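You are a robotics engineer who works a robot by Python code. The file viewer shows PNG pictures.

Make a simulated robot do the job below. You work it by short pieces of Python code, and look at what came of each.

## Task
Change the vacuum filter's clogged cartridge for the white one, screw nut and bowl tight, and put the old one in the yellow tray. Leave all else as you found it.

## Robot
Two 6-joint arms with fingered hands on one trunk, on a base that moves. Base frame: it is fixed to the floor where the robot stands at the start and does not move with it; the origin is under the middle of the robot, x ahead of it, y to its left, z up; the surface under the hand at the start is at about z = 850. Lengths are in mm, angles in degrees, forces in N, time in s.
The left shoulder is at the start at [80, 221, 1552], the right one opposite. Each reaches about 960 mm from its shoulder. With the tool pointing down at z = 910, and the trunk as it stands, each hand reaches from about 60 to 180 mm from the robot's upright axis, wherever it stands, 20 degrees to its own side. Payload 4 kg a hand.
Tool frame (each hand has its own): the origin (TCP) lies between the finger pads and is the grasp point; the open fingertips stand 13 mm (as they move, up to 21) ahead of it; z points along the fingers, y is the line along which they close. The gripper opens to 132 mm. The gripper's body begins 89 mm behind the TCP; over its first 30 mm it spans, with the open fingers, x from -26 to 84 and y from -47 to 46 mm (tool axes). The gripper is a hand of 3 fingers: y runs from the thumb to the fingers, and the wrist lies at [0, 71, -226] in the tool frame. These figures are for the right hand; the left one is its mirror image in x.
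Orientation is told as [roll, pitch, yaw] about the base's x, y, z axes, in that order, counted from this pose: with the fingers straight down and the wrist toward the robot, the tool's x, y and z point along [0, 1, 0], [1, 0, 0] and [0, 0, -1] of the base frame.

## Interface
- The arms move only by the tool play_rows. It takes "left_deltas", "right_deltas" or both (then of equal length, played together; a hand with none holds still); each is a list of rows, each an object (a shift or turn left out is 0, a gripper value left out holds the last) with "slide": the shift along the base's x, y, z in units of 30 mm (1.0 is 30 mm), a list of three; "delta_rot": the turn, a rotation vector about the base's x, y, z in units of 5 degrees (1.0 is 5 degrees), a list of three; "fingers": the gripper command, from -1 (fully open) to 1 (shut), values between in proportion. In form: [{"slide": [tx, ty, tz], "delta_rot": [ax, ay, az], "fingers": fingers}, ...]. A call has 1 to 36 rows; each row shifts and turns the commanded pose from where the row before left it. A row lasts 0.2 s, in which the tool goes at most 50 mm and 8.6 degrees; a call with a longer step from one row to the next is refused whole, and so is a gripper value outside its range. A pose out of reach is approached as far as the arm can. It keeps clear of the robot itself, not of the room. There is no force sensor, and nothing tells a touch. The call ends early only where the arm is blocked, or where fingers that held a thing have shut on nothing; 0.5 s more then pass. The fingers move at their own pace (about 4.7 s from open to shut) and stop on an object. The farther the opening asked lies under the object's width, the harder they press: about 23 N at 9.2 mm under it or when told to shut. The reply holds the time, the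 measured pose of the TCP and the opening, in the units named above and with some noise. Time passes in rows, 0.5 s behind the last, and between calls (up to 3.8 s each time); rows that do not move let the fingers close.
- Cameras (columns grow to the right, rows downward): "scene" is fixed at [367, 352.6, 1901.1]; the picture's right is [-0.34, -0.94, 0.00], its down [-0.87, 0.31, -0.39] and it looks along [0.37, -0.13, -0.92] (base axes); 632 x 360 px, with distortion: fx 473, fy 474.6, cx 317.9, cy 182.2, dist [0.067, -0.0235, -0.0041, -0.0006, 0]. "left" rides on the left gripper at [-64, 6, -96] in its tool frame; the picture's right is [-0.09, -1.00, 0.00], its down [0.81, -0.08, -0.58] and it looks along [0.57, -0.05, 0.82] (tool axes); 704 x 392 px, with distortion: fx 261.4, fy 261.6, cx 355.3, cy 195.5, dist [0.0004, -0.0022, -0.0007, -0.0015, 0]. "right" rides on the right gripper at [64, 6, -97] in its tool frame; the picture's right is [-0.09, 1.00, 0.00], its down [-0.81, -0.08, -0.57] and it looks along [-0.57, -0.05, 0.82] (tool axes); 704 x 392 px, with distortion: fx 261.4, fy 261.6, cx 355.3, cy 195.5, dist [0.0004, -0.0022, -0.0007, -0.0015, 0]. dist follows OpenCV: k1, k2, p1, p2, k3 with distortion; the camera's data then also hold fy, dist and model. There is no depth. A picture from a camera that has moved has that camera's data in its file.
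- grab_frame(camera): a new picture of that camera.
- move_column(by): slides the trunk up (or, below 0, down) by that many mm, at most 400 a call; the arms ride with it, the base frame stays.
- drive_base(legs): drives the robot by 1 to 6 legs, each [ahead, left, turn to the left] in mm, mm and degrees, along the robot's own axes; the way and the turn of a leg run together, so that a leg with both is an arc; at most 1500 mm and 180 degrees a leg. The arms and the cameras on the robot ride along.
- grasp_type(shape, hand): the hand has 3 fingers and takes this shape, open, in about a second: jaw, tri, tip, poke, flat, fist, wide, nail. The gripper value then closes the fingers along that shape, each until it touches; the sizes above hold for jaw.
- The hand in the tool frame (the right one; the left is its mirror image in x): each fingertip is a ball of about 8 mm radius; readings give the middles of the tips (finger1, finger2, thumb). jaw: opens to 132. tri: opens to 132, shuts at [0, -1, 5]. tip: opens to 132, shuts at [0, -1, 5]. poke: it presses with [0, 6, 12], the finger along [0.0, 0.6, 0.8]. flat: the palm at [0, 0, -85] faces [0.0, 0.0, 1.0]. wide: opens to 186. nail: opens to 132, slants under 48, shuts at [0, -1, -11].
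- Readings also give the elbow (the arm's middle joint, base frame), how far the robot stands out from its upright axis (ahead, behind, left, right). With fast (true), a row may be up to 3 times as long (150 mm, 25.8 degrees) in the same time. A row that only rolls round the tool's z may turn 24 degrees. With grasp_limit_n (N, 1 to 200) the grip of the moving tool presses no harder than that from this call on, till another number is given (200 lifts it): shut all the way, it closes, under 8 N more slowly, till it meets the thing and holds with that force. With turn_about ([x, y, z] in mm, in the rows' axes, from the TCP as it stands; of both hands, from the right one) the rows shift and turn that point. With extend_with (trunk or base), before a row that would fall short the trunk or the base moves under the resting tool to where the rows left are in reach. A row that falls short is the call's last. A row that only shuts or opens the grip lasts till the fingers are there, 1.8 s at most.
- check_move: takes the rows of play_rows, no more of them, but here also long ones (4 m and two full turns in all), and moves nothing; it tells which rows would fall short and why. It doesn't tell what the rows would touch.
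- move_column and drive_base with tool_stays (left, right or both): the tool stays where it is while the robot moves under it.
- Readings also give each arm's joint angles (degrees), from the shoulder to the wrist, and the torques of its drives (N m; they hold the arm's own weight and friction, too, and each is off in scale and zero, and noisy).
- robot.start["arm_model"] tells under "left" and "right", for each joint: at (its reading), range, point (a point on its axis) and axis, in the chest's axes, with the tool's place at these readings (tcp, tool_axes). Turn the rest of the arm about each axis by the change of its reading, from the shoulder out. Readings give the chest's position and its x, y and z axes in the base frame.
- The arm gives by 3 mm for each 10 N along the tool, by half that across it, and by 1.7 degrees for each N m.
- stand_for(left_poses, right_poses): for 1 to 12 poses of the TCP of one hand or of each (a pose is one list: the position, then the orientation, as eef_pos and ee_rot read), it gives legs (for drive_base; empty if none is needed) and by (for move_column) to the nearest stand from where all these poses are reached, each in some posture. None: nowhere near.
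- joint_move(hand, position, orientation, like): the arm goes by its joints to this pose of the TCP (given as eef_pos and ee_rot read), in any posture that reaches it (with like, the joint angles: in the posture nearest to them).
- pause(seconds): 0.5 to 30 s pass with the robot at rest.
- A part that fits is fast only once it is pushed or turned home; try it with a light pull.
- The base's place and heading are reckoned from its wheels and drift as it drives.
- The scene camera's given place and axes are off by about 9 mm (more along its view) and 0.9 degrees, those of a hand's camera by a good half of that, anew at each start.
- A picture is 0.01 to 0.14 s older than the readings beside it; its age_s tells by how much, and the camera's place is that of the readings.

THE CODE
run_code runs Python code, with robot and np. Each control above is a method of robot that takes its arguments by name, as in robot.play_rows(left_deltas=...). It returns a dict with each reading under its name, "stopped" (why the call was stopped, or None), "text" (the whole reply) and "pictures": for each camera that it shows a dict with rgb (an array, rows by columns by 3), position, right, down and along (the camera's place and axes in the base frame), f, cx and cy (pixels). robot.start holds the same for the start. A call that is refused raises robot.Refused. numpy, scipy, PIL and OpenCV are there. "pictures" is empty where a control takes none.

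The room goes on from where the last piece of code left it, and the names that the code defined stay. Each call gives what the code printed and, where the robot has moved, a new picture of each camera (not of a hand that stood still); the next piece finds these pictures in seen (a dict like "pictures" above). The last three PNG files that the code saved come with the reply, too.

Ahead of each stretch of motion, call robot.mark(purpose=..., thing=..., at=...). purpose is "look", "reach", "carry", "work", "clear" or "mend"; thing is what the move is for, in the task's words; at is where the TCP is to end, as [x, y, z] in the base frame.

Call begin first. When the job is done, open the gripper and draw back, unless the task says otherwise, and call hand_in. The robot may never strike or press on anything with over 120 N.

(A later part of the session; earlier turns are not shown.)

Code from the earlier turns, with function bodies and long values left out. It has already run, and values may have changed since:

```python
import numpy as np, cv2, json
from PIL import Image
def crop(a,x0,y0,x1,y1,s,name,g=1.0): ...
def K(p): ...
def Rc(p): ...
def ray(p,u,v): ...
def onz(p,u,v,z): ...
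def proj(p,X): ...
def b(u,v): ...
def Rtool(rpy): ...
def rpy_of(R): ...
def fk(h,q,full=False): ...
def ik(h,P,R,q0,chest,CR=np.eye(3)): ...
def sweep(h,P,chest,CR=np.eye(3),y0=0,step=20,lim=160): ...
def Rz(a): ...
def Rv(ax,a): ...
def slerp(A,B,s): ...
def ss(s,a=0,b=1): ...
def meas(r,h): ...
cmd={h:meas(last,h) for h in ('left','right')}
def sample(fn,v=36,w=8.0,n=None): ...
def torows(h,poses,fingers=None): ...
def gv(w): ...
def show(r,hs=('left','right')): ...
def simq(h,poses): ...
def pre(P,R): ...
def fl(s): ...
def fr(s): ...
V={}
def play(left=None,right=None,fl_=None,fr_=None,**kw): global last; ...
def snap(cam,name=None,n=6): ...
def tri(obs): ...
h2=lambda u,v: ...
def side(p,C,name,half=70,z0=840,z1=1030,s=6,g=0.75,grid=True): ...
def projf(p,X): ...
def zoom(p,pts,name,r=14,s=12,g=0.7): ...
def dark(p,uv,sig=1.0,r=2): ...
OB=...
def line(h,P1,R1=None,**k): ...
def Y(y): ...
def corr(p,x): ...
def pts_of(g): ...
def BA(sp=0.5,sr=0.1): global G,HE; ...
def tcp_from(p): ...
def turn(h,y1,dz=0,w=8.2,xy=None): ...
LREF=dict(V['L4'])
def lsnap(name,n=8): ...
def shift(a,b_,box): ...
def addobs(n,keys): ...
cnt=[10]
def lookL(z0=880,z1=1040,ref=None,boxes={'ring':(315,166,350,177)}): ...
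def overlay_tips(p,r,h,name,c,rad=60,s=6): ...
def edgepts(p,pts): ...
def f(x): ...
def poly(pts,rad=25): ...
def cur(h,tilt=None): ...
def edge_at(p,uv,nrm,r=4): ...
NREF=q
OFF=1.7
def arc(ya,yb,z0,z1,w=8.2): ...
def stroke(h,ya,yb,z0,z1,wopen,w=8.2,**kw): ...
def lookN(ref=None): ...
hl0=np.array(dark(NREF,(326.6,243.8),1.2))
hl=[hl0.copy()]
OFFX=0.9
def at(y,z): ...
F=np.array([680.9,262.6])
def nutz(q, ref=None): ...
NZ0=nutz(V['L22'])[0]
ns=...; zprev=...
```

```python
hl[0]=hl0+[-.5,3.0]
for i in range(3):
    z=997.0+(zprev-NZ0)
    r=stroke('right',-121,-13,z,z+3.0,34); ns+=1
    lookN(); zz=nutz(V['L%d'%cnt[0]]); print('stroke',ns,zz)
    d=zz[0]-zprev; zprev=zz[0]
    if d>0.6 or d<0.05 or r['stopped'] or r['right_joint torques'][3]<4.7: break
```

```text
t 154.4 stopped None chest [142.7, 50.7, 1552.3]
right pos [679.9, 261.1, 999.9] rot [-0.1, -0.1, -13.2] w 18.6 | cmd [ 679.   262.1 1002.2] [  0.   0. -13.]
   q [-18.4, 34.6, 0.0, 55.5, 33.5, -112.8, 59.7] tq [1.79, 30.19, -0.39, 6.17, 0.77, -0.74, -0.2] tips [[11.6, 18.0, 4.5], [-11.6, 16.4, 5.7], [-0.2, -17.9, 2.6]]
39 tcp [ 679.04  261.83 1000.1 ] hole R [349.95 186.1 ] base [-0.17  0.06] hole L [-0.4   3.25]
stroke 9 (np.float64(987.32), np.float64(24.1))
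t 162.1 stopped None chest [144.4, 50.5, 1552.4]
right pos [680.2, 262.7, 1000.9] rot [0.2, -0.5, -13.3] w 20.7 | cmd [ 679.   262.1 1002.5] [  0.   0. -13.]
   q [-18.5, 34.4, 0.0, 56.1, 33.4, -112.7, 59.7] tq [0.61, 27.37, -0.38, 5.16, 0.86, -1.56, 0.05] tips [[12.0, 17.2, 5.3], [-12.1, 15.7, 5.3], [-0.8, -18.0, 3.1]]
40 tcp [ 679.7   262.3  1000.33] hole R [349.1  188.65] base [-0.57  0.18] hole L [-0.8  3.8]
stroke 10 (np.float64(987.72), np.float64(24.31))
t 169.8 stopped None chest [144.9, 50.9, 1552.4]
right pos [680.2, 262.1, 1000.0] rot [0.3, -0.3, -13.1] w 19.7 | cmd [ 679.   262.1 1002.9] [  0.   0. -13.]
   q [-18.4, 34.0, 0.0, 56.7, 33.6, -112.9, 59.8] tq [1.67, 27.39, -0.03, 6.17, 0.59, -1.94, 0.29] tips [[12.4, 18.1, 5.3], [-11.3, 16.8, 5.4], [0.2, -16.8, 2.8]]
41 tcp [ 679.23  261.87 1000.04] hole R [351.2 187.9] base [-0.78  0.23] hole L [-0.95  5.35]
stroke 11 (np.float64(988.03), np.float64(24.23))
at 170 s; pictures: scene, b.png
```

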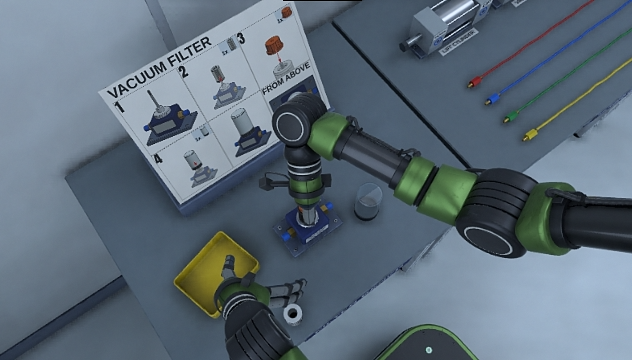

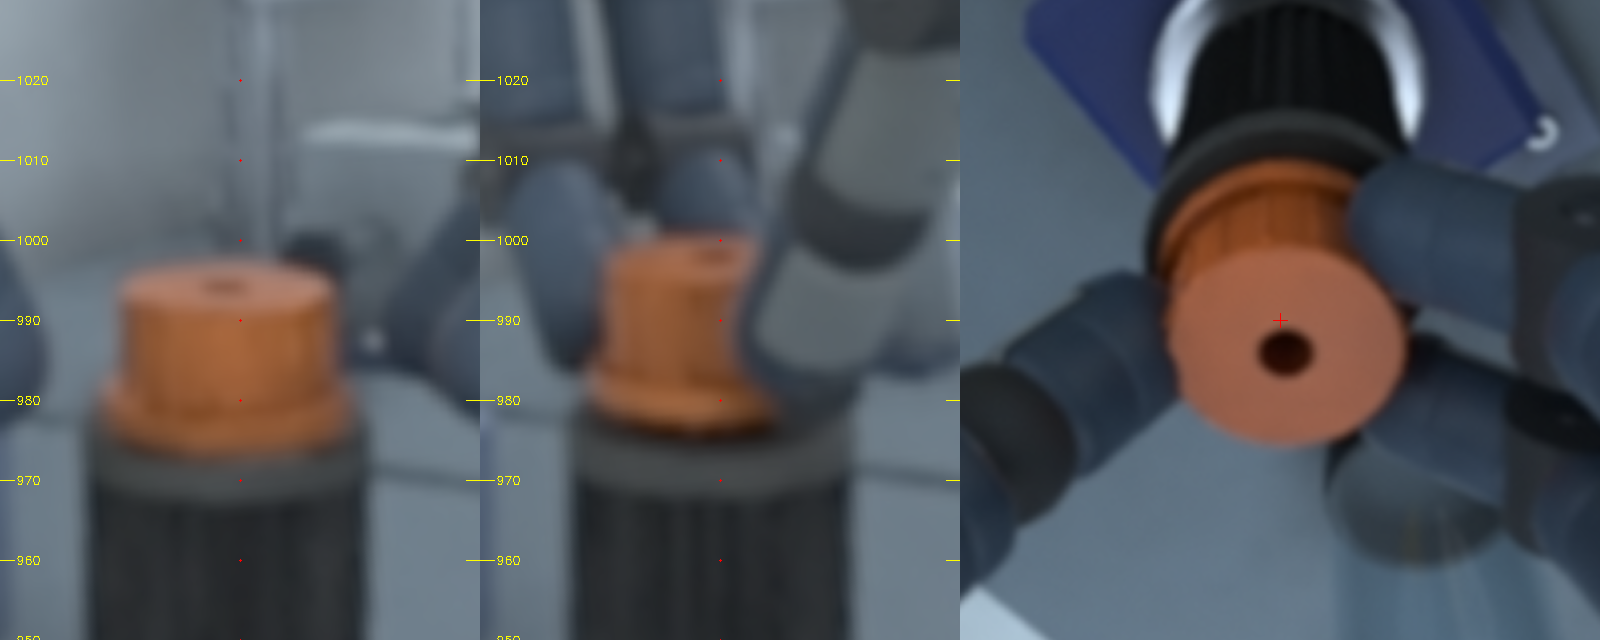

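```python
cmd['right']=(cmd['right'][0]-[1.3,0.9,0],cmd['right'][1])
for i in range(3):
    z=997.0+(zprev-NZ0); hl[0]=hl0+[-.5,zprev-NZ0+.6]
    r=stroke('right',-121,-13,z,z+3.0,34); ns+=1
    lookN(); zz=nutz(V['L%d'%cnt[0]]); print('stroke',ns,zz)
    d=zz[0]-zprev; zprev=zz[0]
    if d>0.6 or d<0.05 or r['stopped'] or r['right_joint torques'][3]<4.7: break
```

```text
t 177.3 stopped None chest [144.0, 50.8, 1552.4]
right pos [679.5, 261.7, 999.3] rot [0.1, -0.1, -13.3] w 18.4 | cmd [ 679.   262.1 1003.2] [  0.   0. -13.]
   q [-18.5, 34.5, 0.0, 55.7, 33.7, -112.7, 59.8] tq [4.43, 31.01, -0.18, 6.68, 0.49, -1.14, 0.14] tips [[12.4, 18.1, 5.3], [-11.3, 16.8, 5.4], [0.2, -16.8, 2.8]]
42 tcp [678.51 262.89 999.68] hole R [351.85 190.05] base [-0.59  0.27] hole L [-0.9   4.03]
stroke 12 (np.float64(988.15), np.float64(24.44))
t 184.8 stopped None chest [142.5, 50.4, 1552.0]
right pos [680.1, 262.8, 1001.5] rot [-0.2, -0.3, -13.2] w 18.4 | cmd [ 679.   262.1 1003.4] [  0.   0. -13.]
   q [-18.4, 34.8, 0.0, 55.4, 33.4, -112.7, 59.9] tq [3.55, 30.44, -0.82, 6.32, 0.21, -0.37, -0.14] tips [[12.1, 16.9, 5.6], [-12.4, 15.4, 5.2], [0.6, -17.9, 3.0]]
43 tcp [680.22 262.59 999.99] hole R [349.6 189. ] base [-0.4   0.18] hole L [-0.6  5.5]
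stroke 13 (np.float64(988.42), np.float64(24.51))
t 192.3 stopped None chest [142.6, 50.5, 1552.1]
right pos [679.9, 263.0, 1003.6] rot [0.3, -0.2, -13.1] w 20.5 | cmd [ 679.   262.1 1003.6] [  0.   0. -13.]
   q [-18.3, 34.7, 0.0, 55.8, 33.7, -112.9, 59.6] tq [3.29, 25.67, -0.39, 4.03, 0.06, -0.87, 0.1] tips [[12.1, 16.9, 5.6], [-11.5, 17.4, 5.4], [0.4, -16.4, 2.3]]
44 tcp [ 681.16  262.91 1003.15] hole R [352.4 191.5] base [-0.36  0.3 ] hole L [-2.1   2.62]
stroke 14 (np.float64(991.67), np.float64(21.53))
at 192 s; pictures: scene, b.png
```

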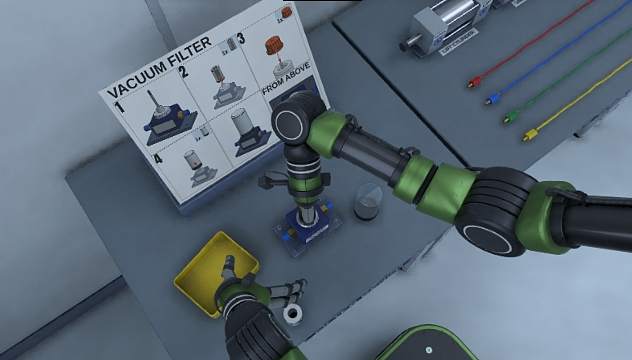

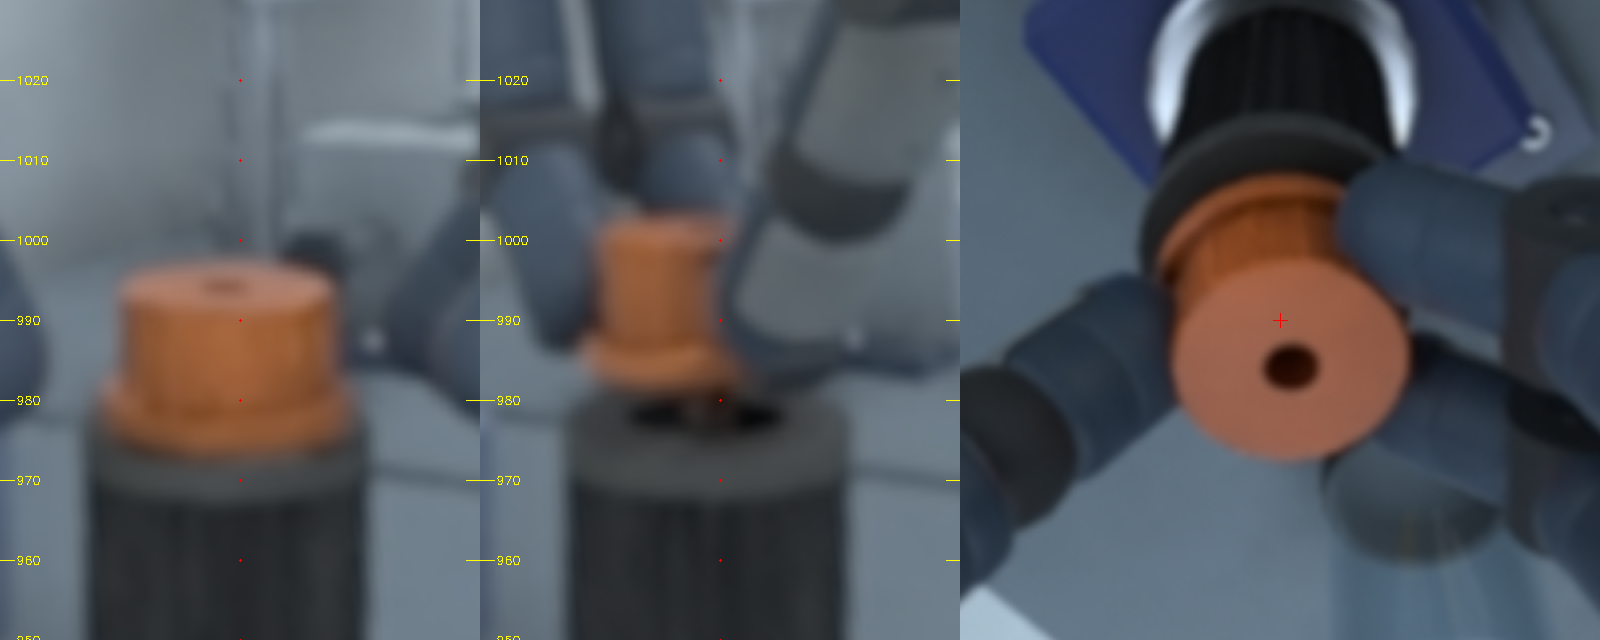

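```python
cmd['right']=(np.array([680.3,262.9,1003.4]),cmd['right'][1])
cmd['left']=(np.array([571.4,385.1,1001.1]),cmd['left'][1])
RW=[778,85,1032]
pr=sample(poly([cur('right'),[680,262.5,1032,-34],[*RW,-55]],[14]),v=26,w=7)
LY=-125
fnl=poly([cur('left',33),[681,263,1022,LY,3],[681,263,1004,LY,0]],[14])
pl=sample(fnl,v=24); pl=[cmd['left']]*7+pl
n=max(len(pl),len(pr)); pl+= [pl[-1]]*(n-len(pl)); pr+=[pr[-1]]*(n-len(pr))
txt=robot.check_move(left_deltas=torows('left',pl),right_deltas=torows('right',pr))['text']; print(n,txt)
if txt.startswith('every'):
    robot.mark(purpose='reach',thing='clogged cartridge',at=[681,263,968])
    r=play(left=pl,right=pr,fl_={7:gv(62)})
    p=snap('left','L50'); print(tcp_from(p)); crop(p['rgb'],0,0,704,392,2,'a.png',0.7); snap('right','R50')
```

```text
17 every row is in reach
left fingertips at the last pose, as now bent (base frame): [[628.0, 209.0, 999.0], [648.0, 195.0, 999.0], [724.0, 324.0, 1000.0]]
right fingertips at the last pose, as now bent (base frame): [[798.0, 76.0, 1027.0], [779.0, 63.0, 1026.0], [769.0, 97.0, 1028.0]]
t 197.0 stopped None chest [143.8, 46.5, 1551.9]
left pos [680.7, 261.6, 1004.3] rot [-0.2, -0.1, -124.9] w 61.7 | cmd [ 681.  263. 1004.] [   0.    0. -125.]
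   q [-30.0, 20.3, 0.0, 78.9, -35.8, -81.0, -116.1] tq [0.1, 21.33, -0.3, 4.62, -0.56, 0.37, 0.03] tips [[-12.8, 38.5, 4.4], [11.2, 38.6, 4.9], [-0.7, -40.0, 4.3]]
right pos [778.7, 82.6, 1032.0] rot [0.0, -0.1, -55.0] w 20.8 | cmd [ 778.   85. 1032.] [  0.   0. -55.]
   q [4.8, 26.6, 0.0, 74.0, 40.4, -109.9, 82.5] tq [1.54, 23.05, -0.12, 5.09, 0.51, -0.38, -0.04] tips [[12.1, 16.9, 5.6], [-11.5, 17.4, 5.4], [0.4, -16.4, 2.3]]
[ 681.5  261.6 1003.3]
at 197 s; pictures: scene, right, left, a.png
```

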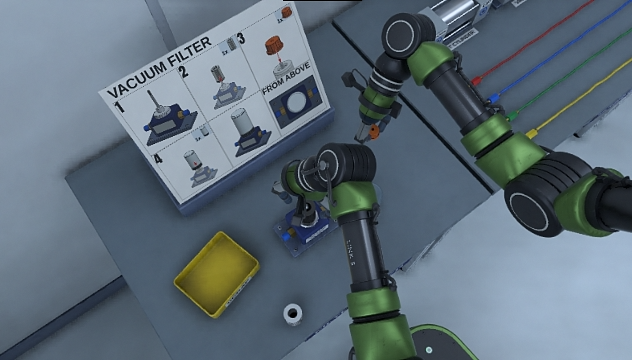

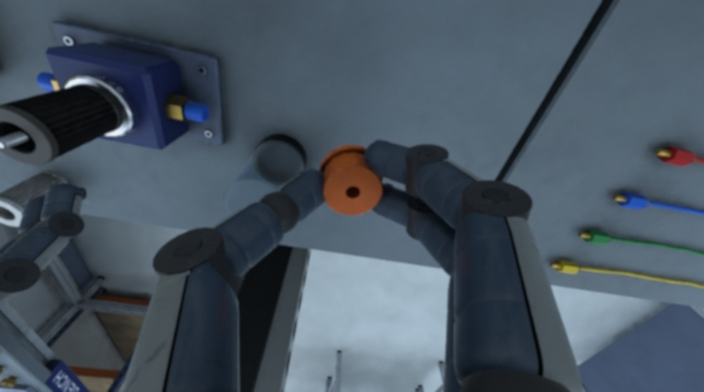

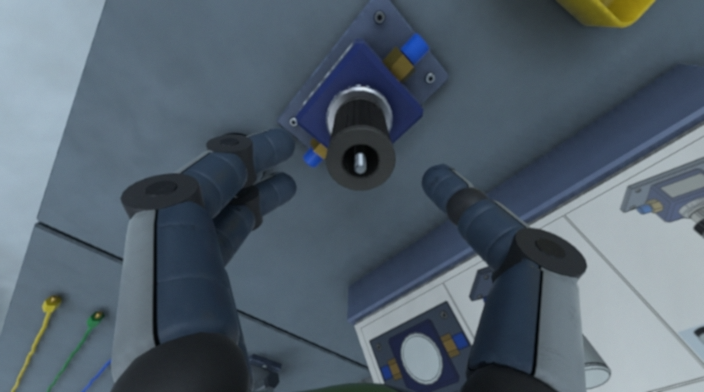

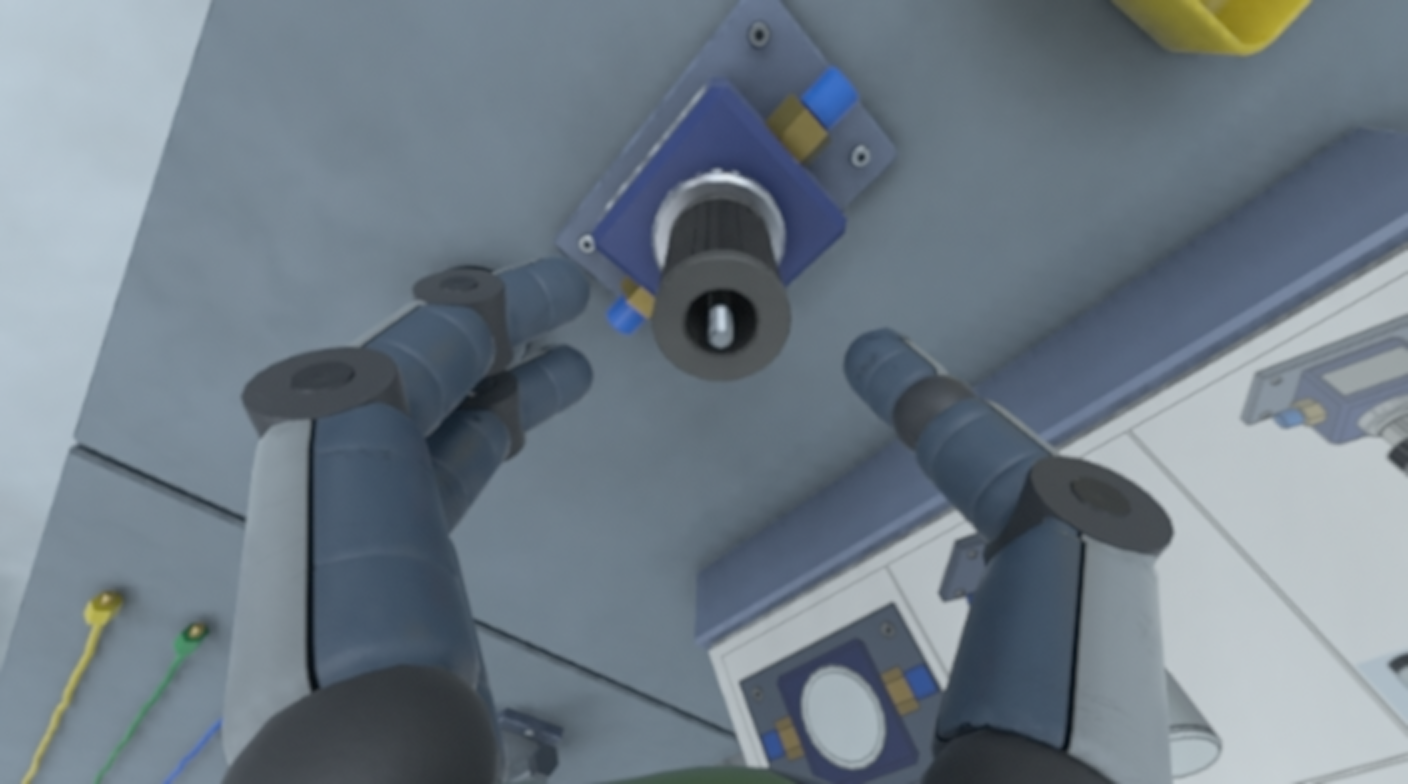

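```python
OB['L50']={'sF':dark(V['L50'],h2(759,35),1.2),'sL':dark(V['L50'],h2(861,156),1.2),'sR':dark(V['L50'],h2(587,244),1.1)}
OB['R50']={'sB':dark(V['R50'],(202,71),1.2),'sR':dark(V['R50'],(208,134),1.1),'sL':dark(V['R50'],(68,41),1.2)}
BA(sp=0.7)
cmd['left']=(np.array([681.1,261.7,1003.8]),cmd['left'][1])
CP=np.array([682.0,263.6,970])
pl=line('left',CP,v=14); n=len(pl)
r=play(left=pl+[pl[-1]],fl_={n:1},grasp_limit_n=18)
p=snap('left','L51'); print(tcp_from(p)); snap('right','R51')
Image.fromarray(np.hstack([zoom(p,[(358,180)],None,r=100,s=4),side(V['R51'],F,None,half=50,z0=890,z1=990,s=8)])).save('a.png')
```

```text
chi2 40.483626132842225 
G [681.02 262.89  17.34  31.97  56.99 860.71 995.45 492.2  358.89 905.1 ] 
 +- [0.35 0.38 0.17 0.11 0.18 1.59 1.78 2.76 1.46 2.93] 
R [ 3.45 -1.15 -1.66 -0.42  0.03 -0.05] [0.42 1.16 1.49 0.14 0.11 0.14] 
L [-1.24  0.8  -6.91 -0.21  0.02  0.22] [1.35 1.86 1.56 0.32 0.26 0.14]
t 200.4 stopped None chest [143.8, 46.4, 1551.9]
left pos [680.8, 265.9, 969.6] rot [-0.2, -0.2, -124.9] w 30.6 | cmd [682.  263.6 970. ] [   0.    0. -125.]
   q [-29.7, 20.3, 0.0, 73.3, -36.3, -76.3, -113.0] tq [-0.71, 23.39, 0.24, 5.36, -0.87, 0.25, 0.04] tips [[-12.3, 22.3, 5.1], [12.1, 25.0, 4.8], [0.0, -24.1, 3.5]]
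[680.9 264.8 971. ]
at 200 s; pictures: scene, left, a.png
```

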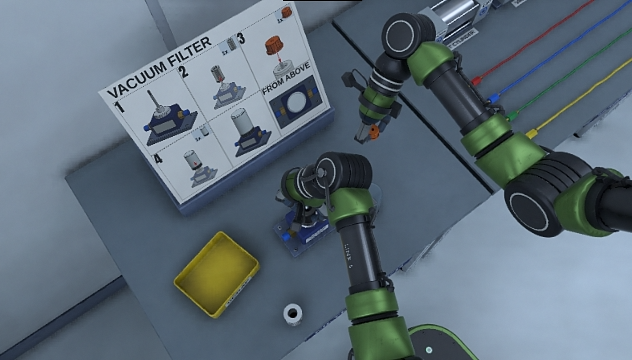

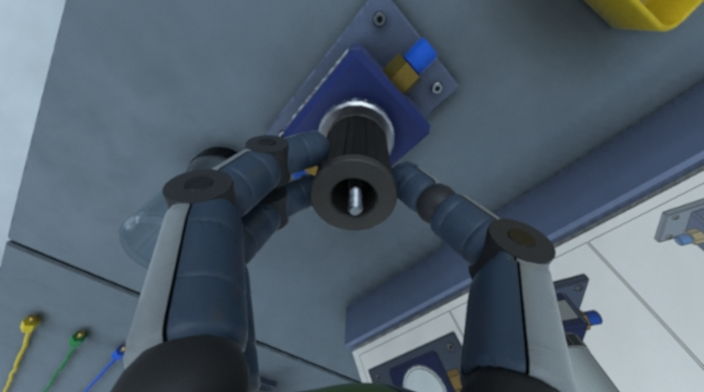

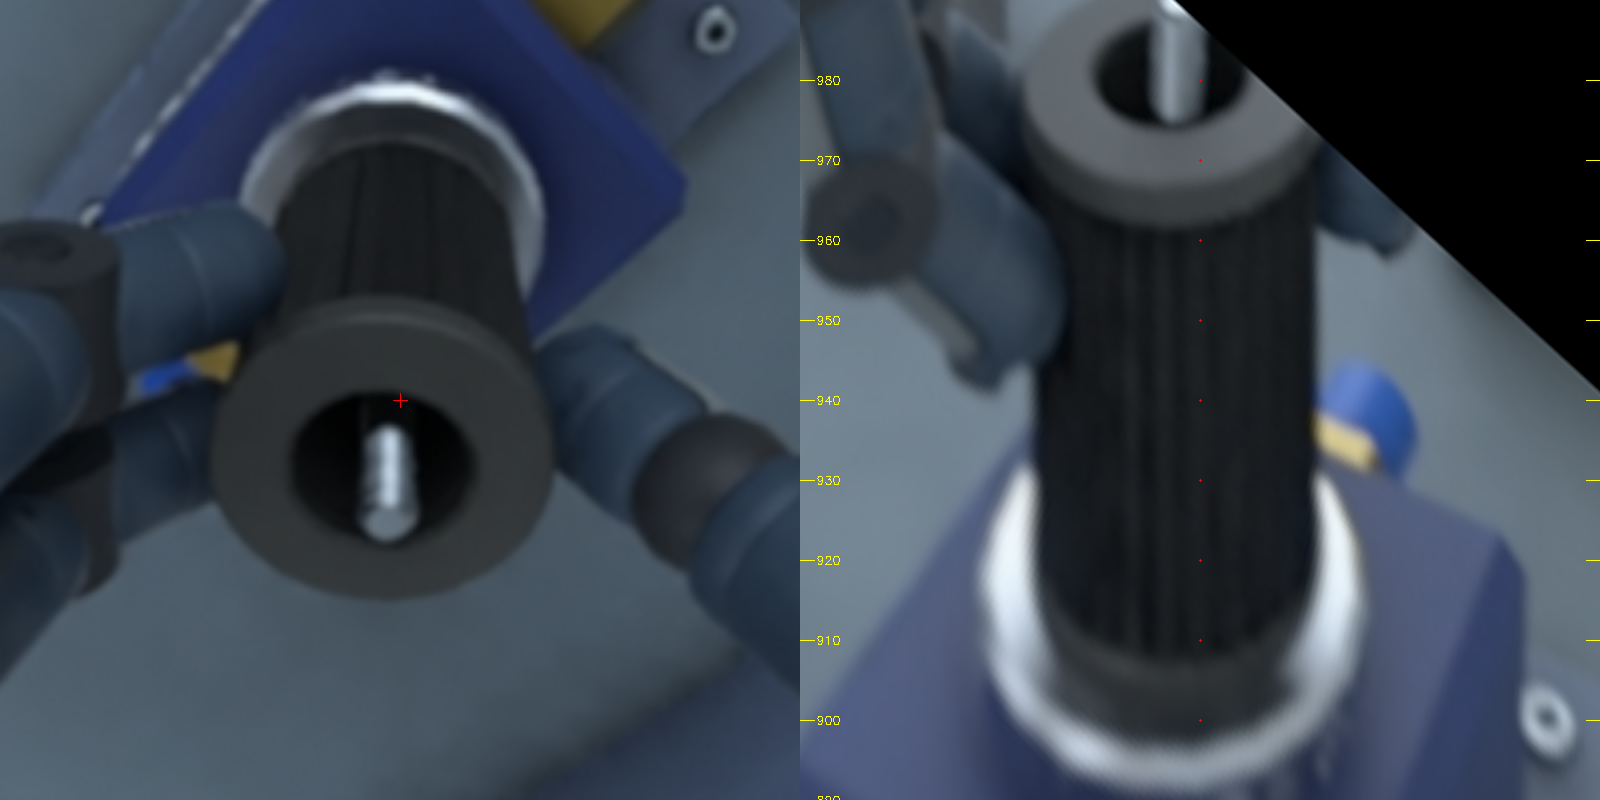

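```python
p=corr(V['R3'],HE['R'])
c=[onz(p,*h2(*uv),882) for uv in [(298,285),(255,462),(440,532)]]; print(c,(c[0]+c[2])/2)
TR=np.array([634,484.])
if np.linalg.norm((c[0]+c[2])[:2]/2-TR)<15:
    cmd['left']=(np.array([681.4,264.6,970.2]),cmd['left'][1])
    pl=sample(poly([cur('left'),[681.8,264,1075,LY],[*TR,1010,-120],[*TR,904,-118]],[24,55]),v=19)
    txt=robot.check_move(left_deltas=torows('left',pl))['text']; print(len(pl),txt)
    if txt.startswith('every'):
        robot.mark(purpose='carry',thing='clogged cartridge',at=[*TR,903])
        r=play(left=pl)
        p=snap('left','L52'); print(tcp_from(p)); snap('right','R52')
        Image.fromarray(np.hstack([zoom(p,[(358,180)],None,r=100,s=4),side(V['R52'],F,None,half=50,z0=890,z1=990,s=8)])).save('a.png')
```

```text
[array([721. , 464.4, 882. ]), array([644.7, 584.1, 882. ]), array([546.9, 522.5, 882. ])] [634.  493.4 882. ]
24 every row is in reach
left fingertips at the last pose, as now bent (base frame): [[613.0, 469.0, 899.0], [633.0, 456.0, 899.0], [645.0, 504.0, 901.0]]
t 205.7 stopped None chest [143.5, 48.2, 1552.8]
left pos [635.1, 484.5, 904.2] rot [-0.2, 0.0, -118.2] w 29.8 | cmd [634. 484. 904.] [   0.    0. -118.]
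   q [-4.6, 17.7, 0.0, 66.0, -32.8, -57.6, -123.4] tq [-0.81, 20.87, 0.18, 5.29, -0.68, 0.38, 0.06] tips [[-12.5, 21.6, 4.6], [11.8, 24.1, 5.9], [0.0, -24.6, 3.6]]
[636.4 484.3 903.4]
at 206 s; pictures: scene, left, a.png
```

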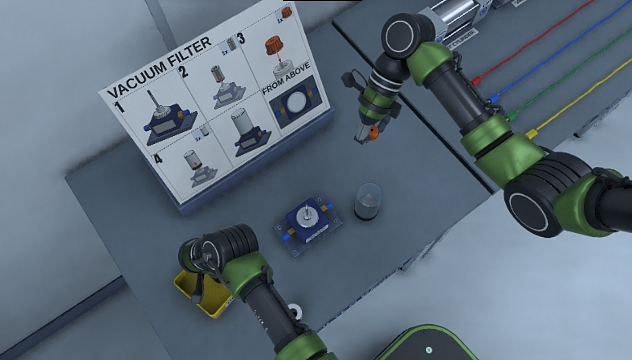

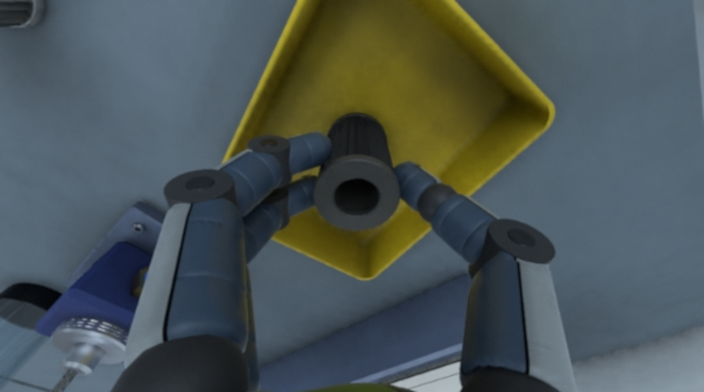

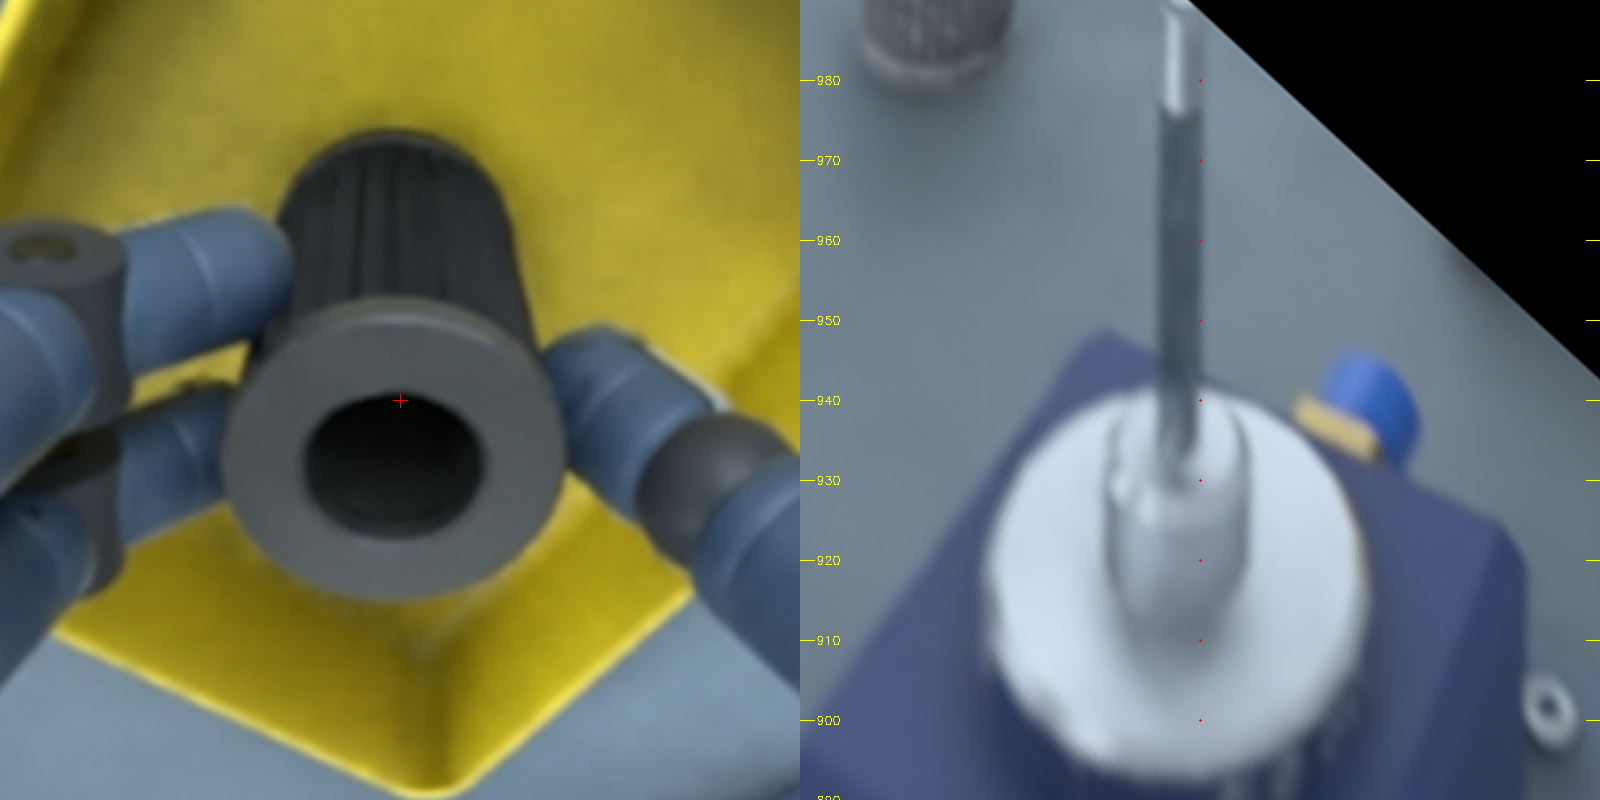

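```python
cmd['left']=(np.array([635.2,484.3,903.9]),cmd['left'][1])
r=play(left=line('left',[635.2,484.3,899.5],v=3.5))
p=snap('left','L53'); print(tcp_from(p), shift(V['L52'],p,(520,85,565,135)))
OB['L52']={'sL':dark(V['L52'],(138,227),1.2)}
BA(sp=0.7)
for n,uv in (('R31',(29,56)),('R15',(378,296)),('R3',OB['R3']['new']),('R2',OB['R2']['new']),('R52',(5,213))):
    print(n,onz(corr(V[n],HE['R']),*uv,908))
```

```text
t 206.8 stopped None chest [142.1, 48.2, 1551.1]
left pos [636.3, 484.6, 902.1] rot [-0.1, 0.1, -118.3] w 30.9 | cmd [635.2 484.3 899.5] [   0.    0. -118.]
   q [-4.5, 17.9, 0.0, 65.3, -33.0, -57.1, -123.2] tq [0.25, 16.84, -0.07, 2.77, 0.21, 0.33, 0.15] tips [[-12.5, 21.6, 4.6], [11.8, 23.3, 6.0], [0.2, -22.8, 3.6]]
[637.9 484.  903.6] [1.  0.1]
chi2 2812.0401816242097 
G [ 680.25  261.6    19.84   30.88   55.4   880.72 1011.52  491.26  348.47  921.79] 
 +- [0.35 0.37 0.17 0.09 0.15 1.5  1.63 2.76 1.34 2.87] 
R [  0.7    7.18 -11.3   -0.55  -1.13   1.79] [0.41 1.06 1.4  0.14 0.11 0.14] 
L [-2.03 42.81  1.28 -5.16 -1.44  2.51] [1.29 1.59 1.36 0.31 0.26 0.13]
R31 [479.9 350.4 908. ]
R15 [476.6 359.5 908. ]
R3 [477.6 357.9 908. ]
R2 [480.1 354.6 908. ]
R52 [463.9 358.6 908. ]
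at 207 s; pictures: scene
```

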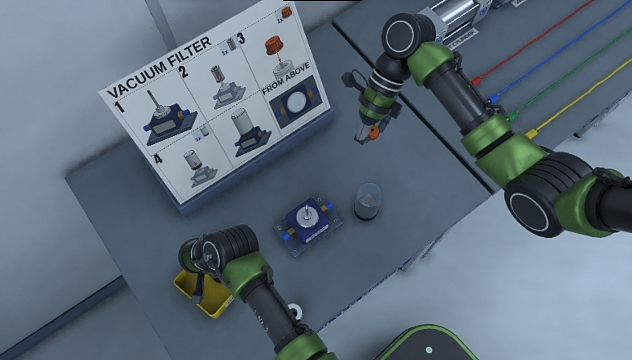

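```python
OB['L52']={'sF':OB['L52']['sL']}
OB['R31']={'new':(29,56),'sF':dark(V['R31'],(280,65),1.2),'sL':dark(V['R31'],(346,13),1.2)}
BA(sp=0.7)
for n,uv in (('R31',(29,56)),('R15',(378,296)),('R3',OB['R3']['new']),('R2',OB['R2']['new'])):
    print(n,onz(corr(V[n],HE['R']),*uv,909))
print(projf(corr(V['L52'],HE['L']),[[G[7],G[8],849]]))
```

```text
chi2 46.62703998671211 
G [681.13 262.83  17.39  31.98  57.01 861.2  996.27 494.51 357.71 906.69] 
 +- [0.34 0.36 0.16 0.1  0.16 1.53 1.67 1.95 0.93 2.32] 
R [ 3.46 -0.57 -2.05 -0.52  0.03 -0.03] [0.41 1.07 1.41 0.12 0.11 0.13] 
L [-1.12  1.69 -7.45 -0.25  0.03  0.28] [1.32 1.62 1.34 0.31 0.25 0.13]
R31 [498.8 356.3 909. ]
R15 [497.1 356.9 909. ]
R3 [496.2 357.1 909. ]
R2 [497.5 359.1 909. ]
[[ -8.3 -24.5]]
at 207 s; pictures: none, as the robot has not moved
```

```python
cmd['left']=(np.array([635.8,484.3,900.5]),cmd['left'][1])
NW=np.array([496.8,358.2])
pl=sample(poly([cur('left'),[635.8,484.3,962,-118],[*NW,962,-124],[*NW,936,-125]],[24,18]),v=26)
txt=robot.check_move(left_deltas=torows('left',pl+[(np.r_[NW,901],Y(-125))]))['text']; print(len(pl),txt)
if txt.startswith('every'):
    robot.mark(purpose='clear',thing='clogged cartridge',at=[635.8,484.3,901])
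    r=play(left=[cmd['left']],fl_={0:gv(60)})
    robot.mark(purpose='reach',thing='white cartridge',at=[*NW,901])
    r=play(left=pl)
    p=snap('left','L54'); print(tcp_from(p))
    Image.fromarray(np.hstack([zoom(V['L50'],[(358,150)],None,r=80,s=5),zoom(p,[(358,150)],None,r=80,s=5)])).save('a.png')
```

```text
12 every row is in reach
left fingertips at the last pose, as now bent (base frame): [[473.0, 347.0, 895.0], [492.0, 332.0, 895.0], [509.0, 377.0, 896.0]]
t 208.2 stopped None chest [144.0, 48.5, 1551.3]
left pos [635.5, 484.6, 897.7] rot [-0.2, 0.0, -118.3] w 59.6 | cmd [635.8 484.3 900.5] [   0.    0. -118.]
   q [-4.5, 17.8, 0.0, 65.0, -33.1, -56.8, -122.9] tq [-0.39, 20.73, 0.15, 5.36, -0.54, 0.25, 0.01] tips [[-12.2, 36.8, 4.8], [11.5, 38.2, 4.5], [0.3, -39.0, 3.8]]
t 211.1 stopped None chest [143.0, 48.8, 1552.0]
left pos [497.1, 358.3, 935.6] rot [0.0, -0.1, -125.0] w 59.6 | cmd [496.8 358.2 936. ] [   0.    0. -125.]
   q [-18.0, -9.5, 0.0, 103.5, -32.6, -69.8, -123.2] tq [-1.15, 7.27, 0.08, 4.53, -0.76, 0.33, 0.04] tips [[-12.2, 36.8, 4.8], [11.5, 38.2, 4.5], [0.3, -39.0, 3.8]]
[495.6 357.8 935.4]
at 211 s; pictures: scene, left, a.png
```

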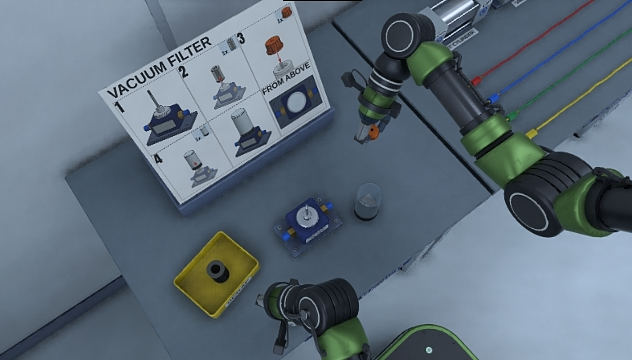

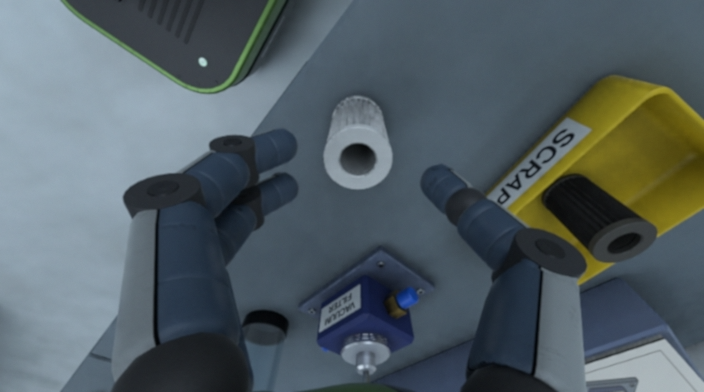

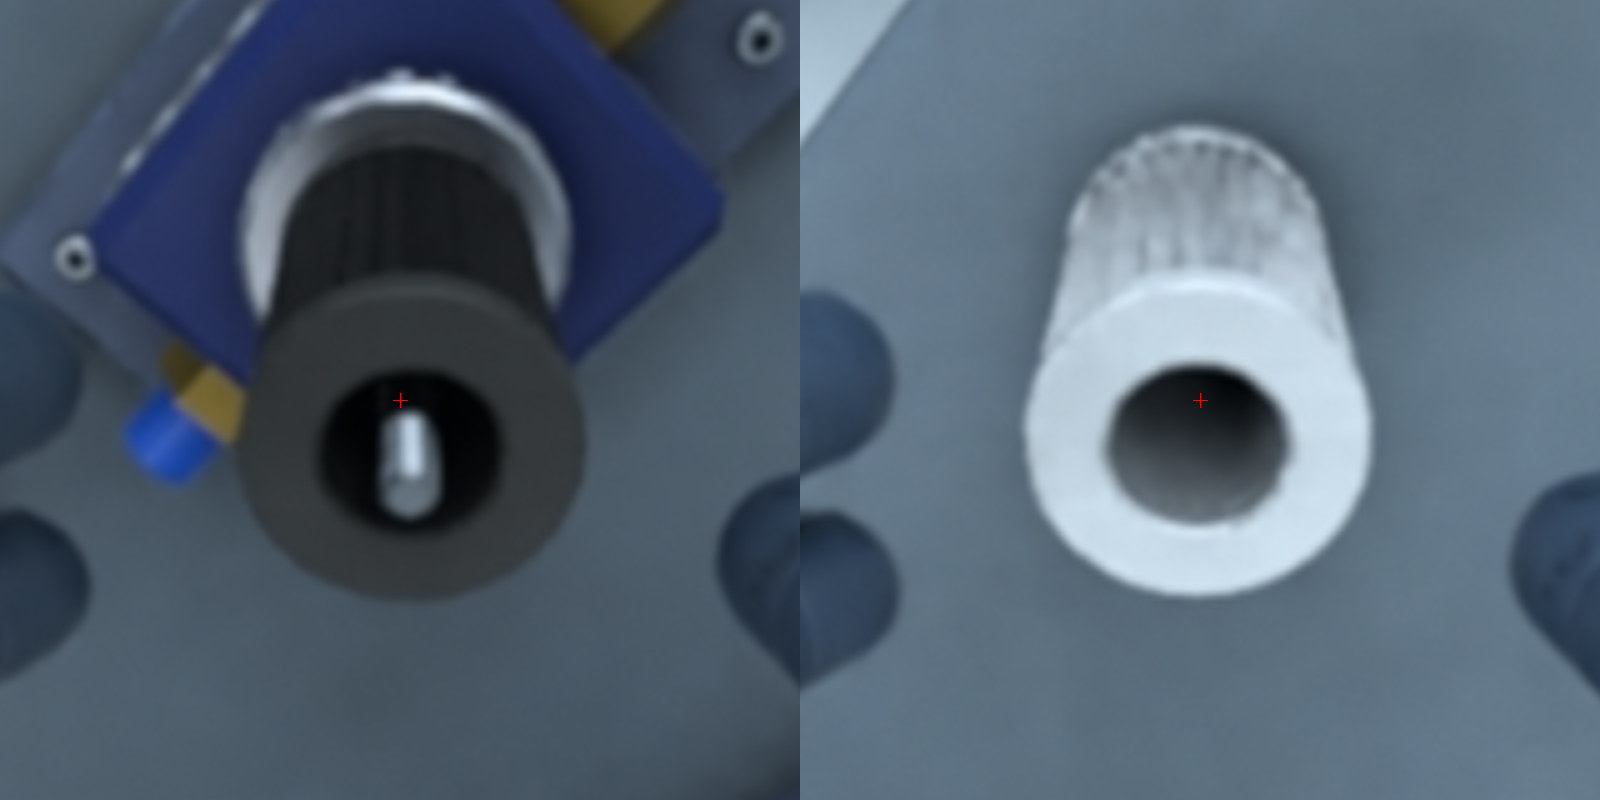

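```python
pl=line('left',cmd['left'][0]+[-0.6,0.6,-34],v=14); n=len(pl)
r=play(left=pl+[pl[-1]],fl_={n:1},grasp_limit_n=18)
p=snap('left','L55'); print(tcp_from(p))
if 27<r['left_gripper_width']<34:
    robot.mark(purpose='carry',thing='white cartridge',at=[681.6,264,970])
    pl=sample(poly([cur('left'),[500,356,975,-125],[610,300,1066,-125],[681.6,264,1066,-125],[681.6,264,1053,-125]],[35,40,10]),v=26)
    r=play(left=pl)
    p=snap('left','L56'); print(tcp_from(p)); snap('right','R56')
    Image.fromarray(np.hstack([zoom(V[n],[(358,150)],None,r=90,s=3) for n in ('L52','L55','L56')])).save('a.png')
```

```text
t 214.7 stopped None chest [142.7, 48.7, 1552.0]
left pos [495.2, 358.2, 900.0] rot [0.1, -0.1, -125.0] w 31.4 | cmd [496.2 358.8 902. ] [   0.    0. -125.]
   q [-17.9, -9.1, 0.0, 97.3, -33.9, -64.9, -119.9] tq [-0.83, 8.31, -0.31, 5.31, -0.59, 0.37, 0.01] tips [[-11.1, 20.3, 5.3], [12.3, 25.0, 5.0], [-0.1, -23.8, 3.0]]
[493.9 357.8 900.3]
t 218.0 stopped None chest [143.3, 47.8, 1553.0]
left pos [680.2, 263.7, 1050.6] rot [0.0, 0.0, -125.0] w 31.3 | cmd [ 681.6  264.  1053. ] [   0.    0. -125.]
   q [-29.9, 20.9, 0.0, 86.0, -35.4, -87.0, -120.7] tq [0.11, 21.35, 0.13, 5.0, -0.55, 0.32, 0.1] tips [[-11.1, 20.3, 5.3], [11.5, 22.9, 5.1], [-0.1, -23.8, 3.0]]
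[ 679.7  264.8 1051.1]
at 218 s; pictures: scene, left, a.png
```

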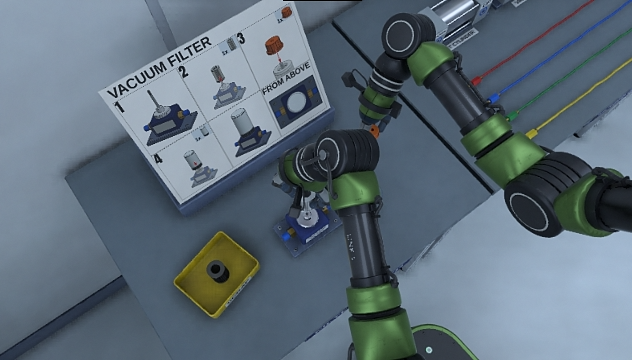

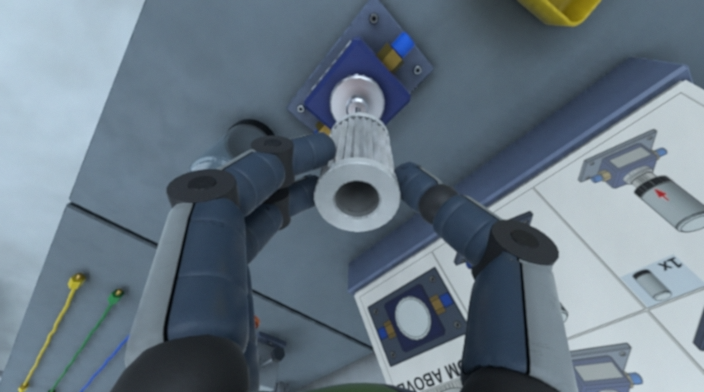

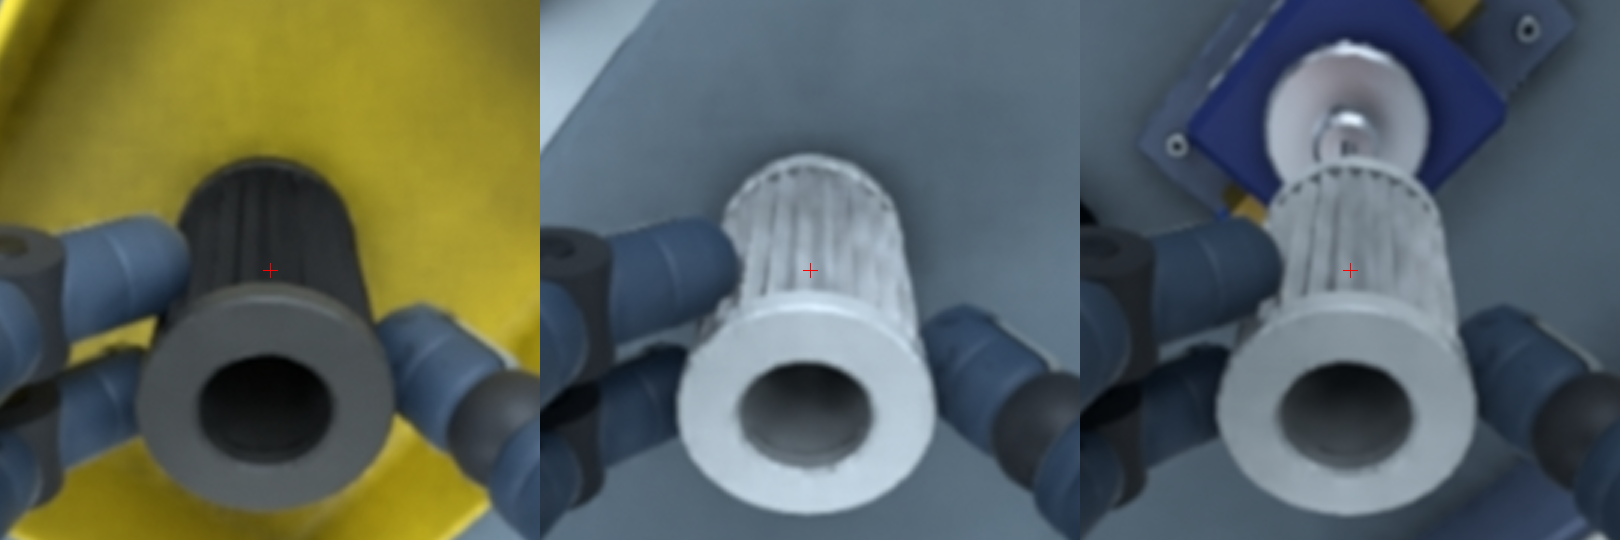

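```python
cmd['left']=(np.array([680.0,264.2,1050.9]),cmd['left'][1])
r=play(left=line('left',[680.1,264.5,988],v=12))
p=snap('left','L57'); print(tcp_from(p)); snap('right','R57')
Image.fromarray(np.hstack([side(corr(V[n],HE['R']),F,None,half=35,z0=890,z1=990,s=8) for n in ('R51','R56','R57')])).save('a.png')
Image.fromarray(np.hstack([zoom(V[n],[(358,150)],None,r=90,s=4) for n in ('L51','L57')])).save('b.png')
```

```text
t 220.0 stopped None chest [143.3, 47.7, 1553.0]
left pos [679.0, 263.4, 988.7] rot [0.0, 0.0, -125.0] w 31.3 | cmd [680.1 264.5 988. ] [   0.    0. -125.]
   q [-29.8, 20.0, 0.0, 76.9, -36.1, -78.7, -114.8] tq [-0.36, 21.28, -0.05, 5.74, -0.78, 0.44, 0.0] tips [[-11.1, 20.3, 5.3], [11.5, 22.9, 5.1], [-0.1, -23.8, 3.0]]
[681.5 264.5 988.7]
at 220 s; pictures: scene, left, a.png, b.png
```

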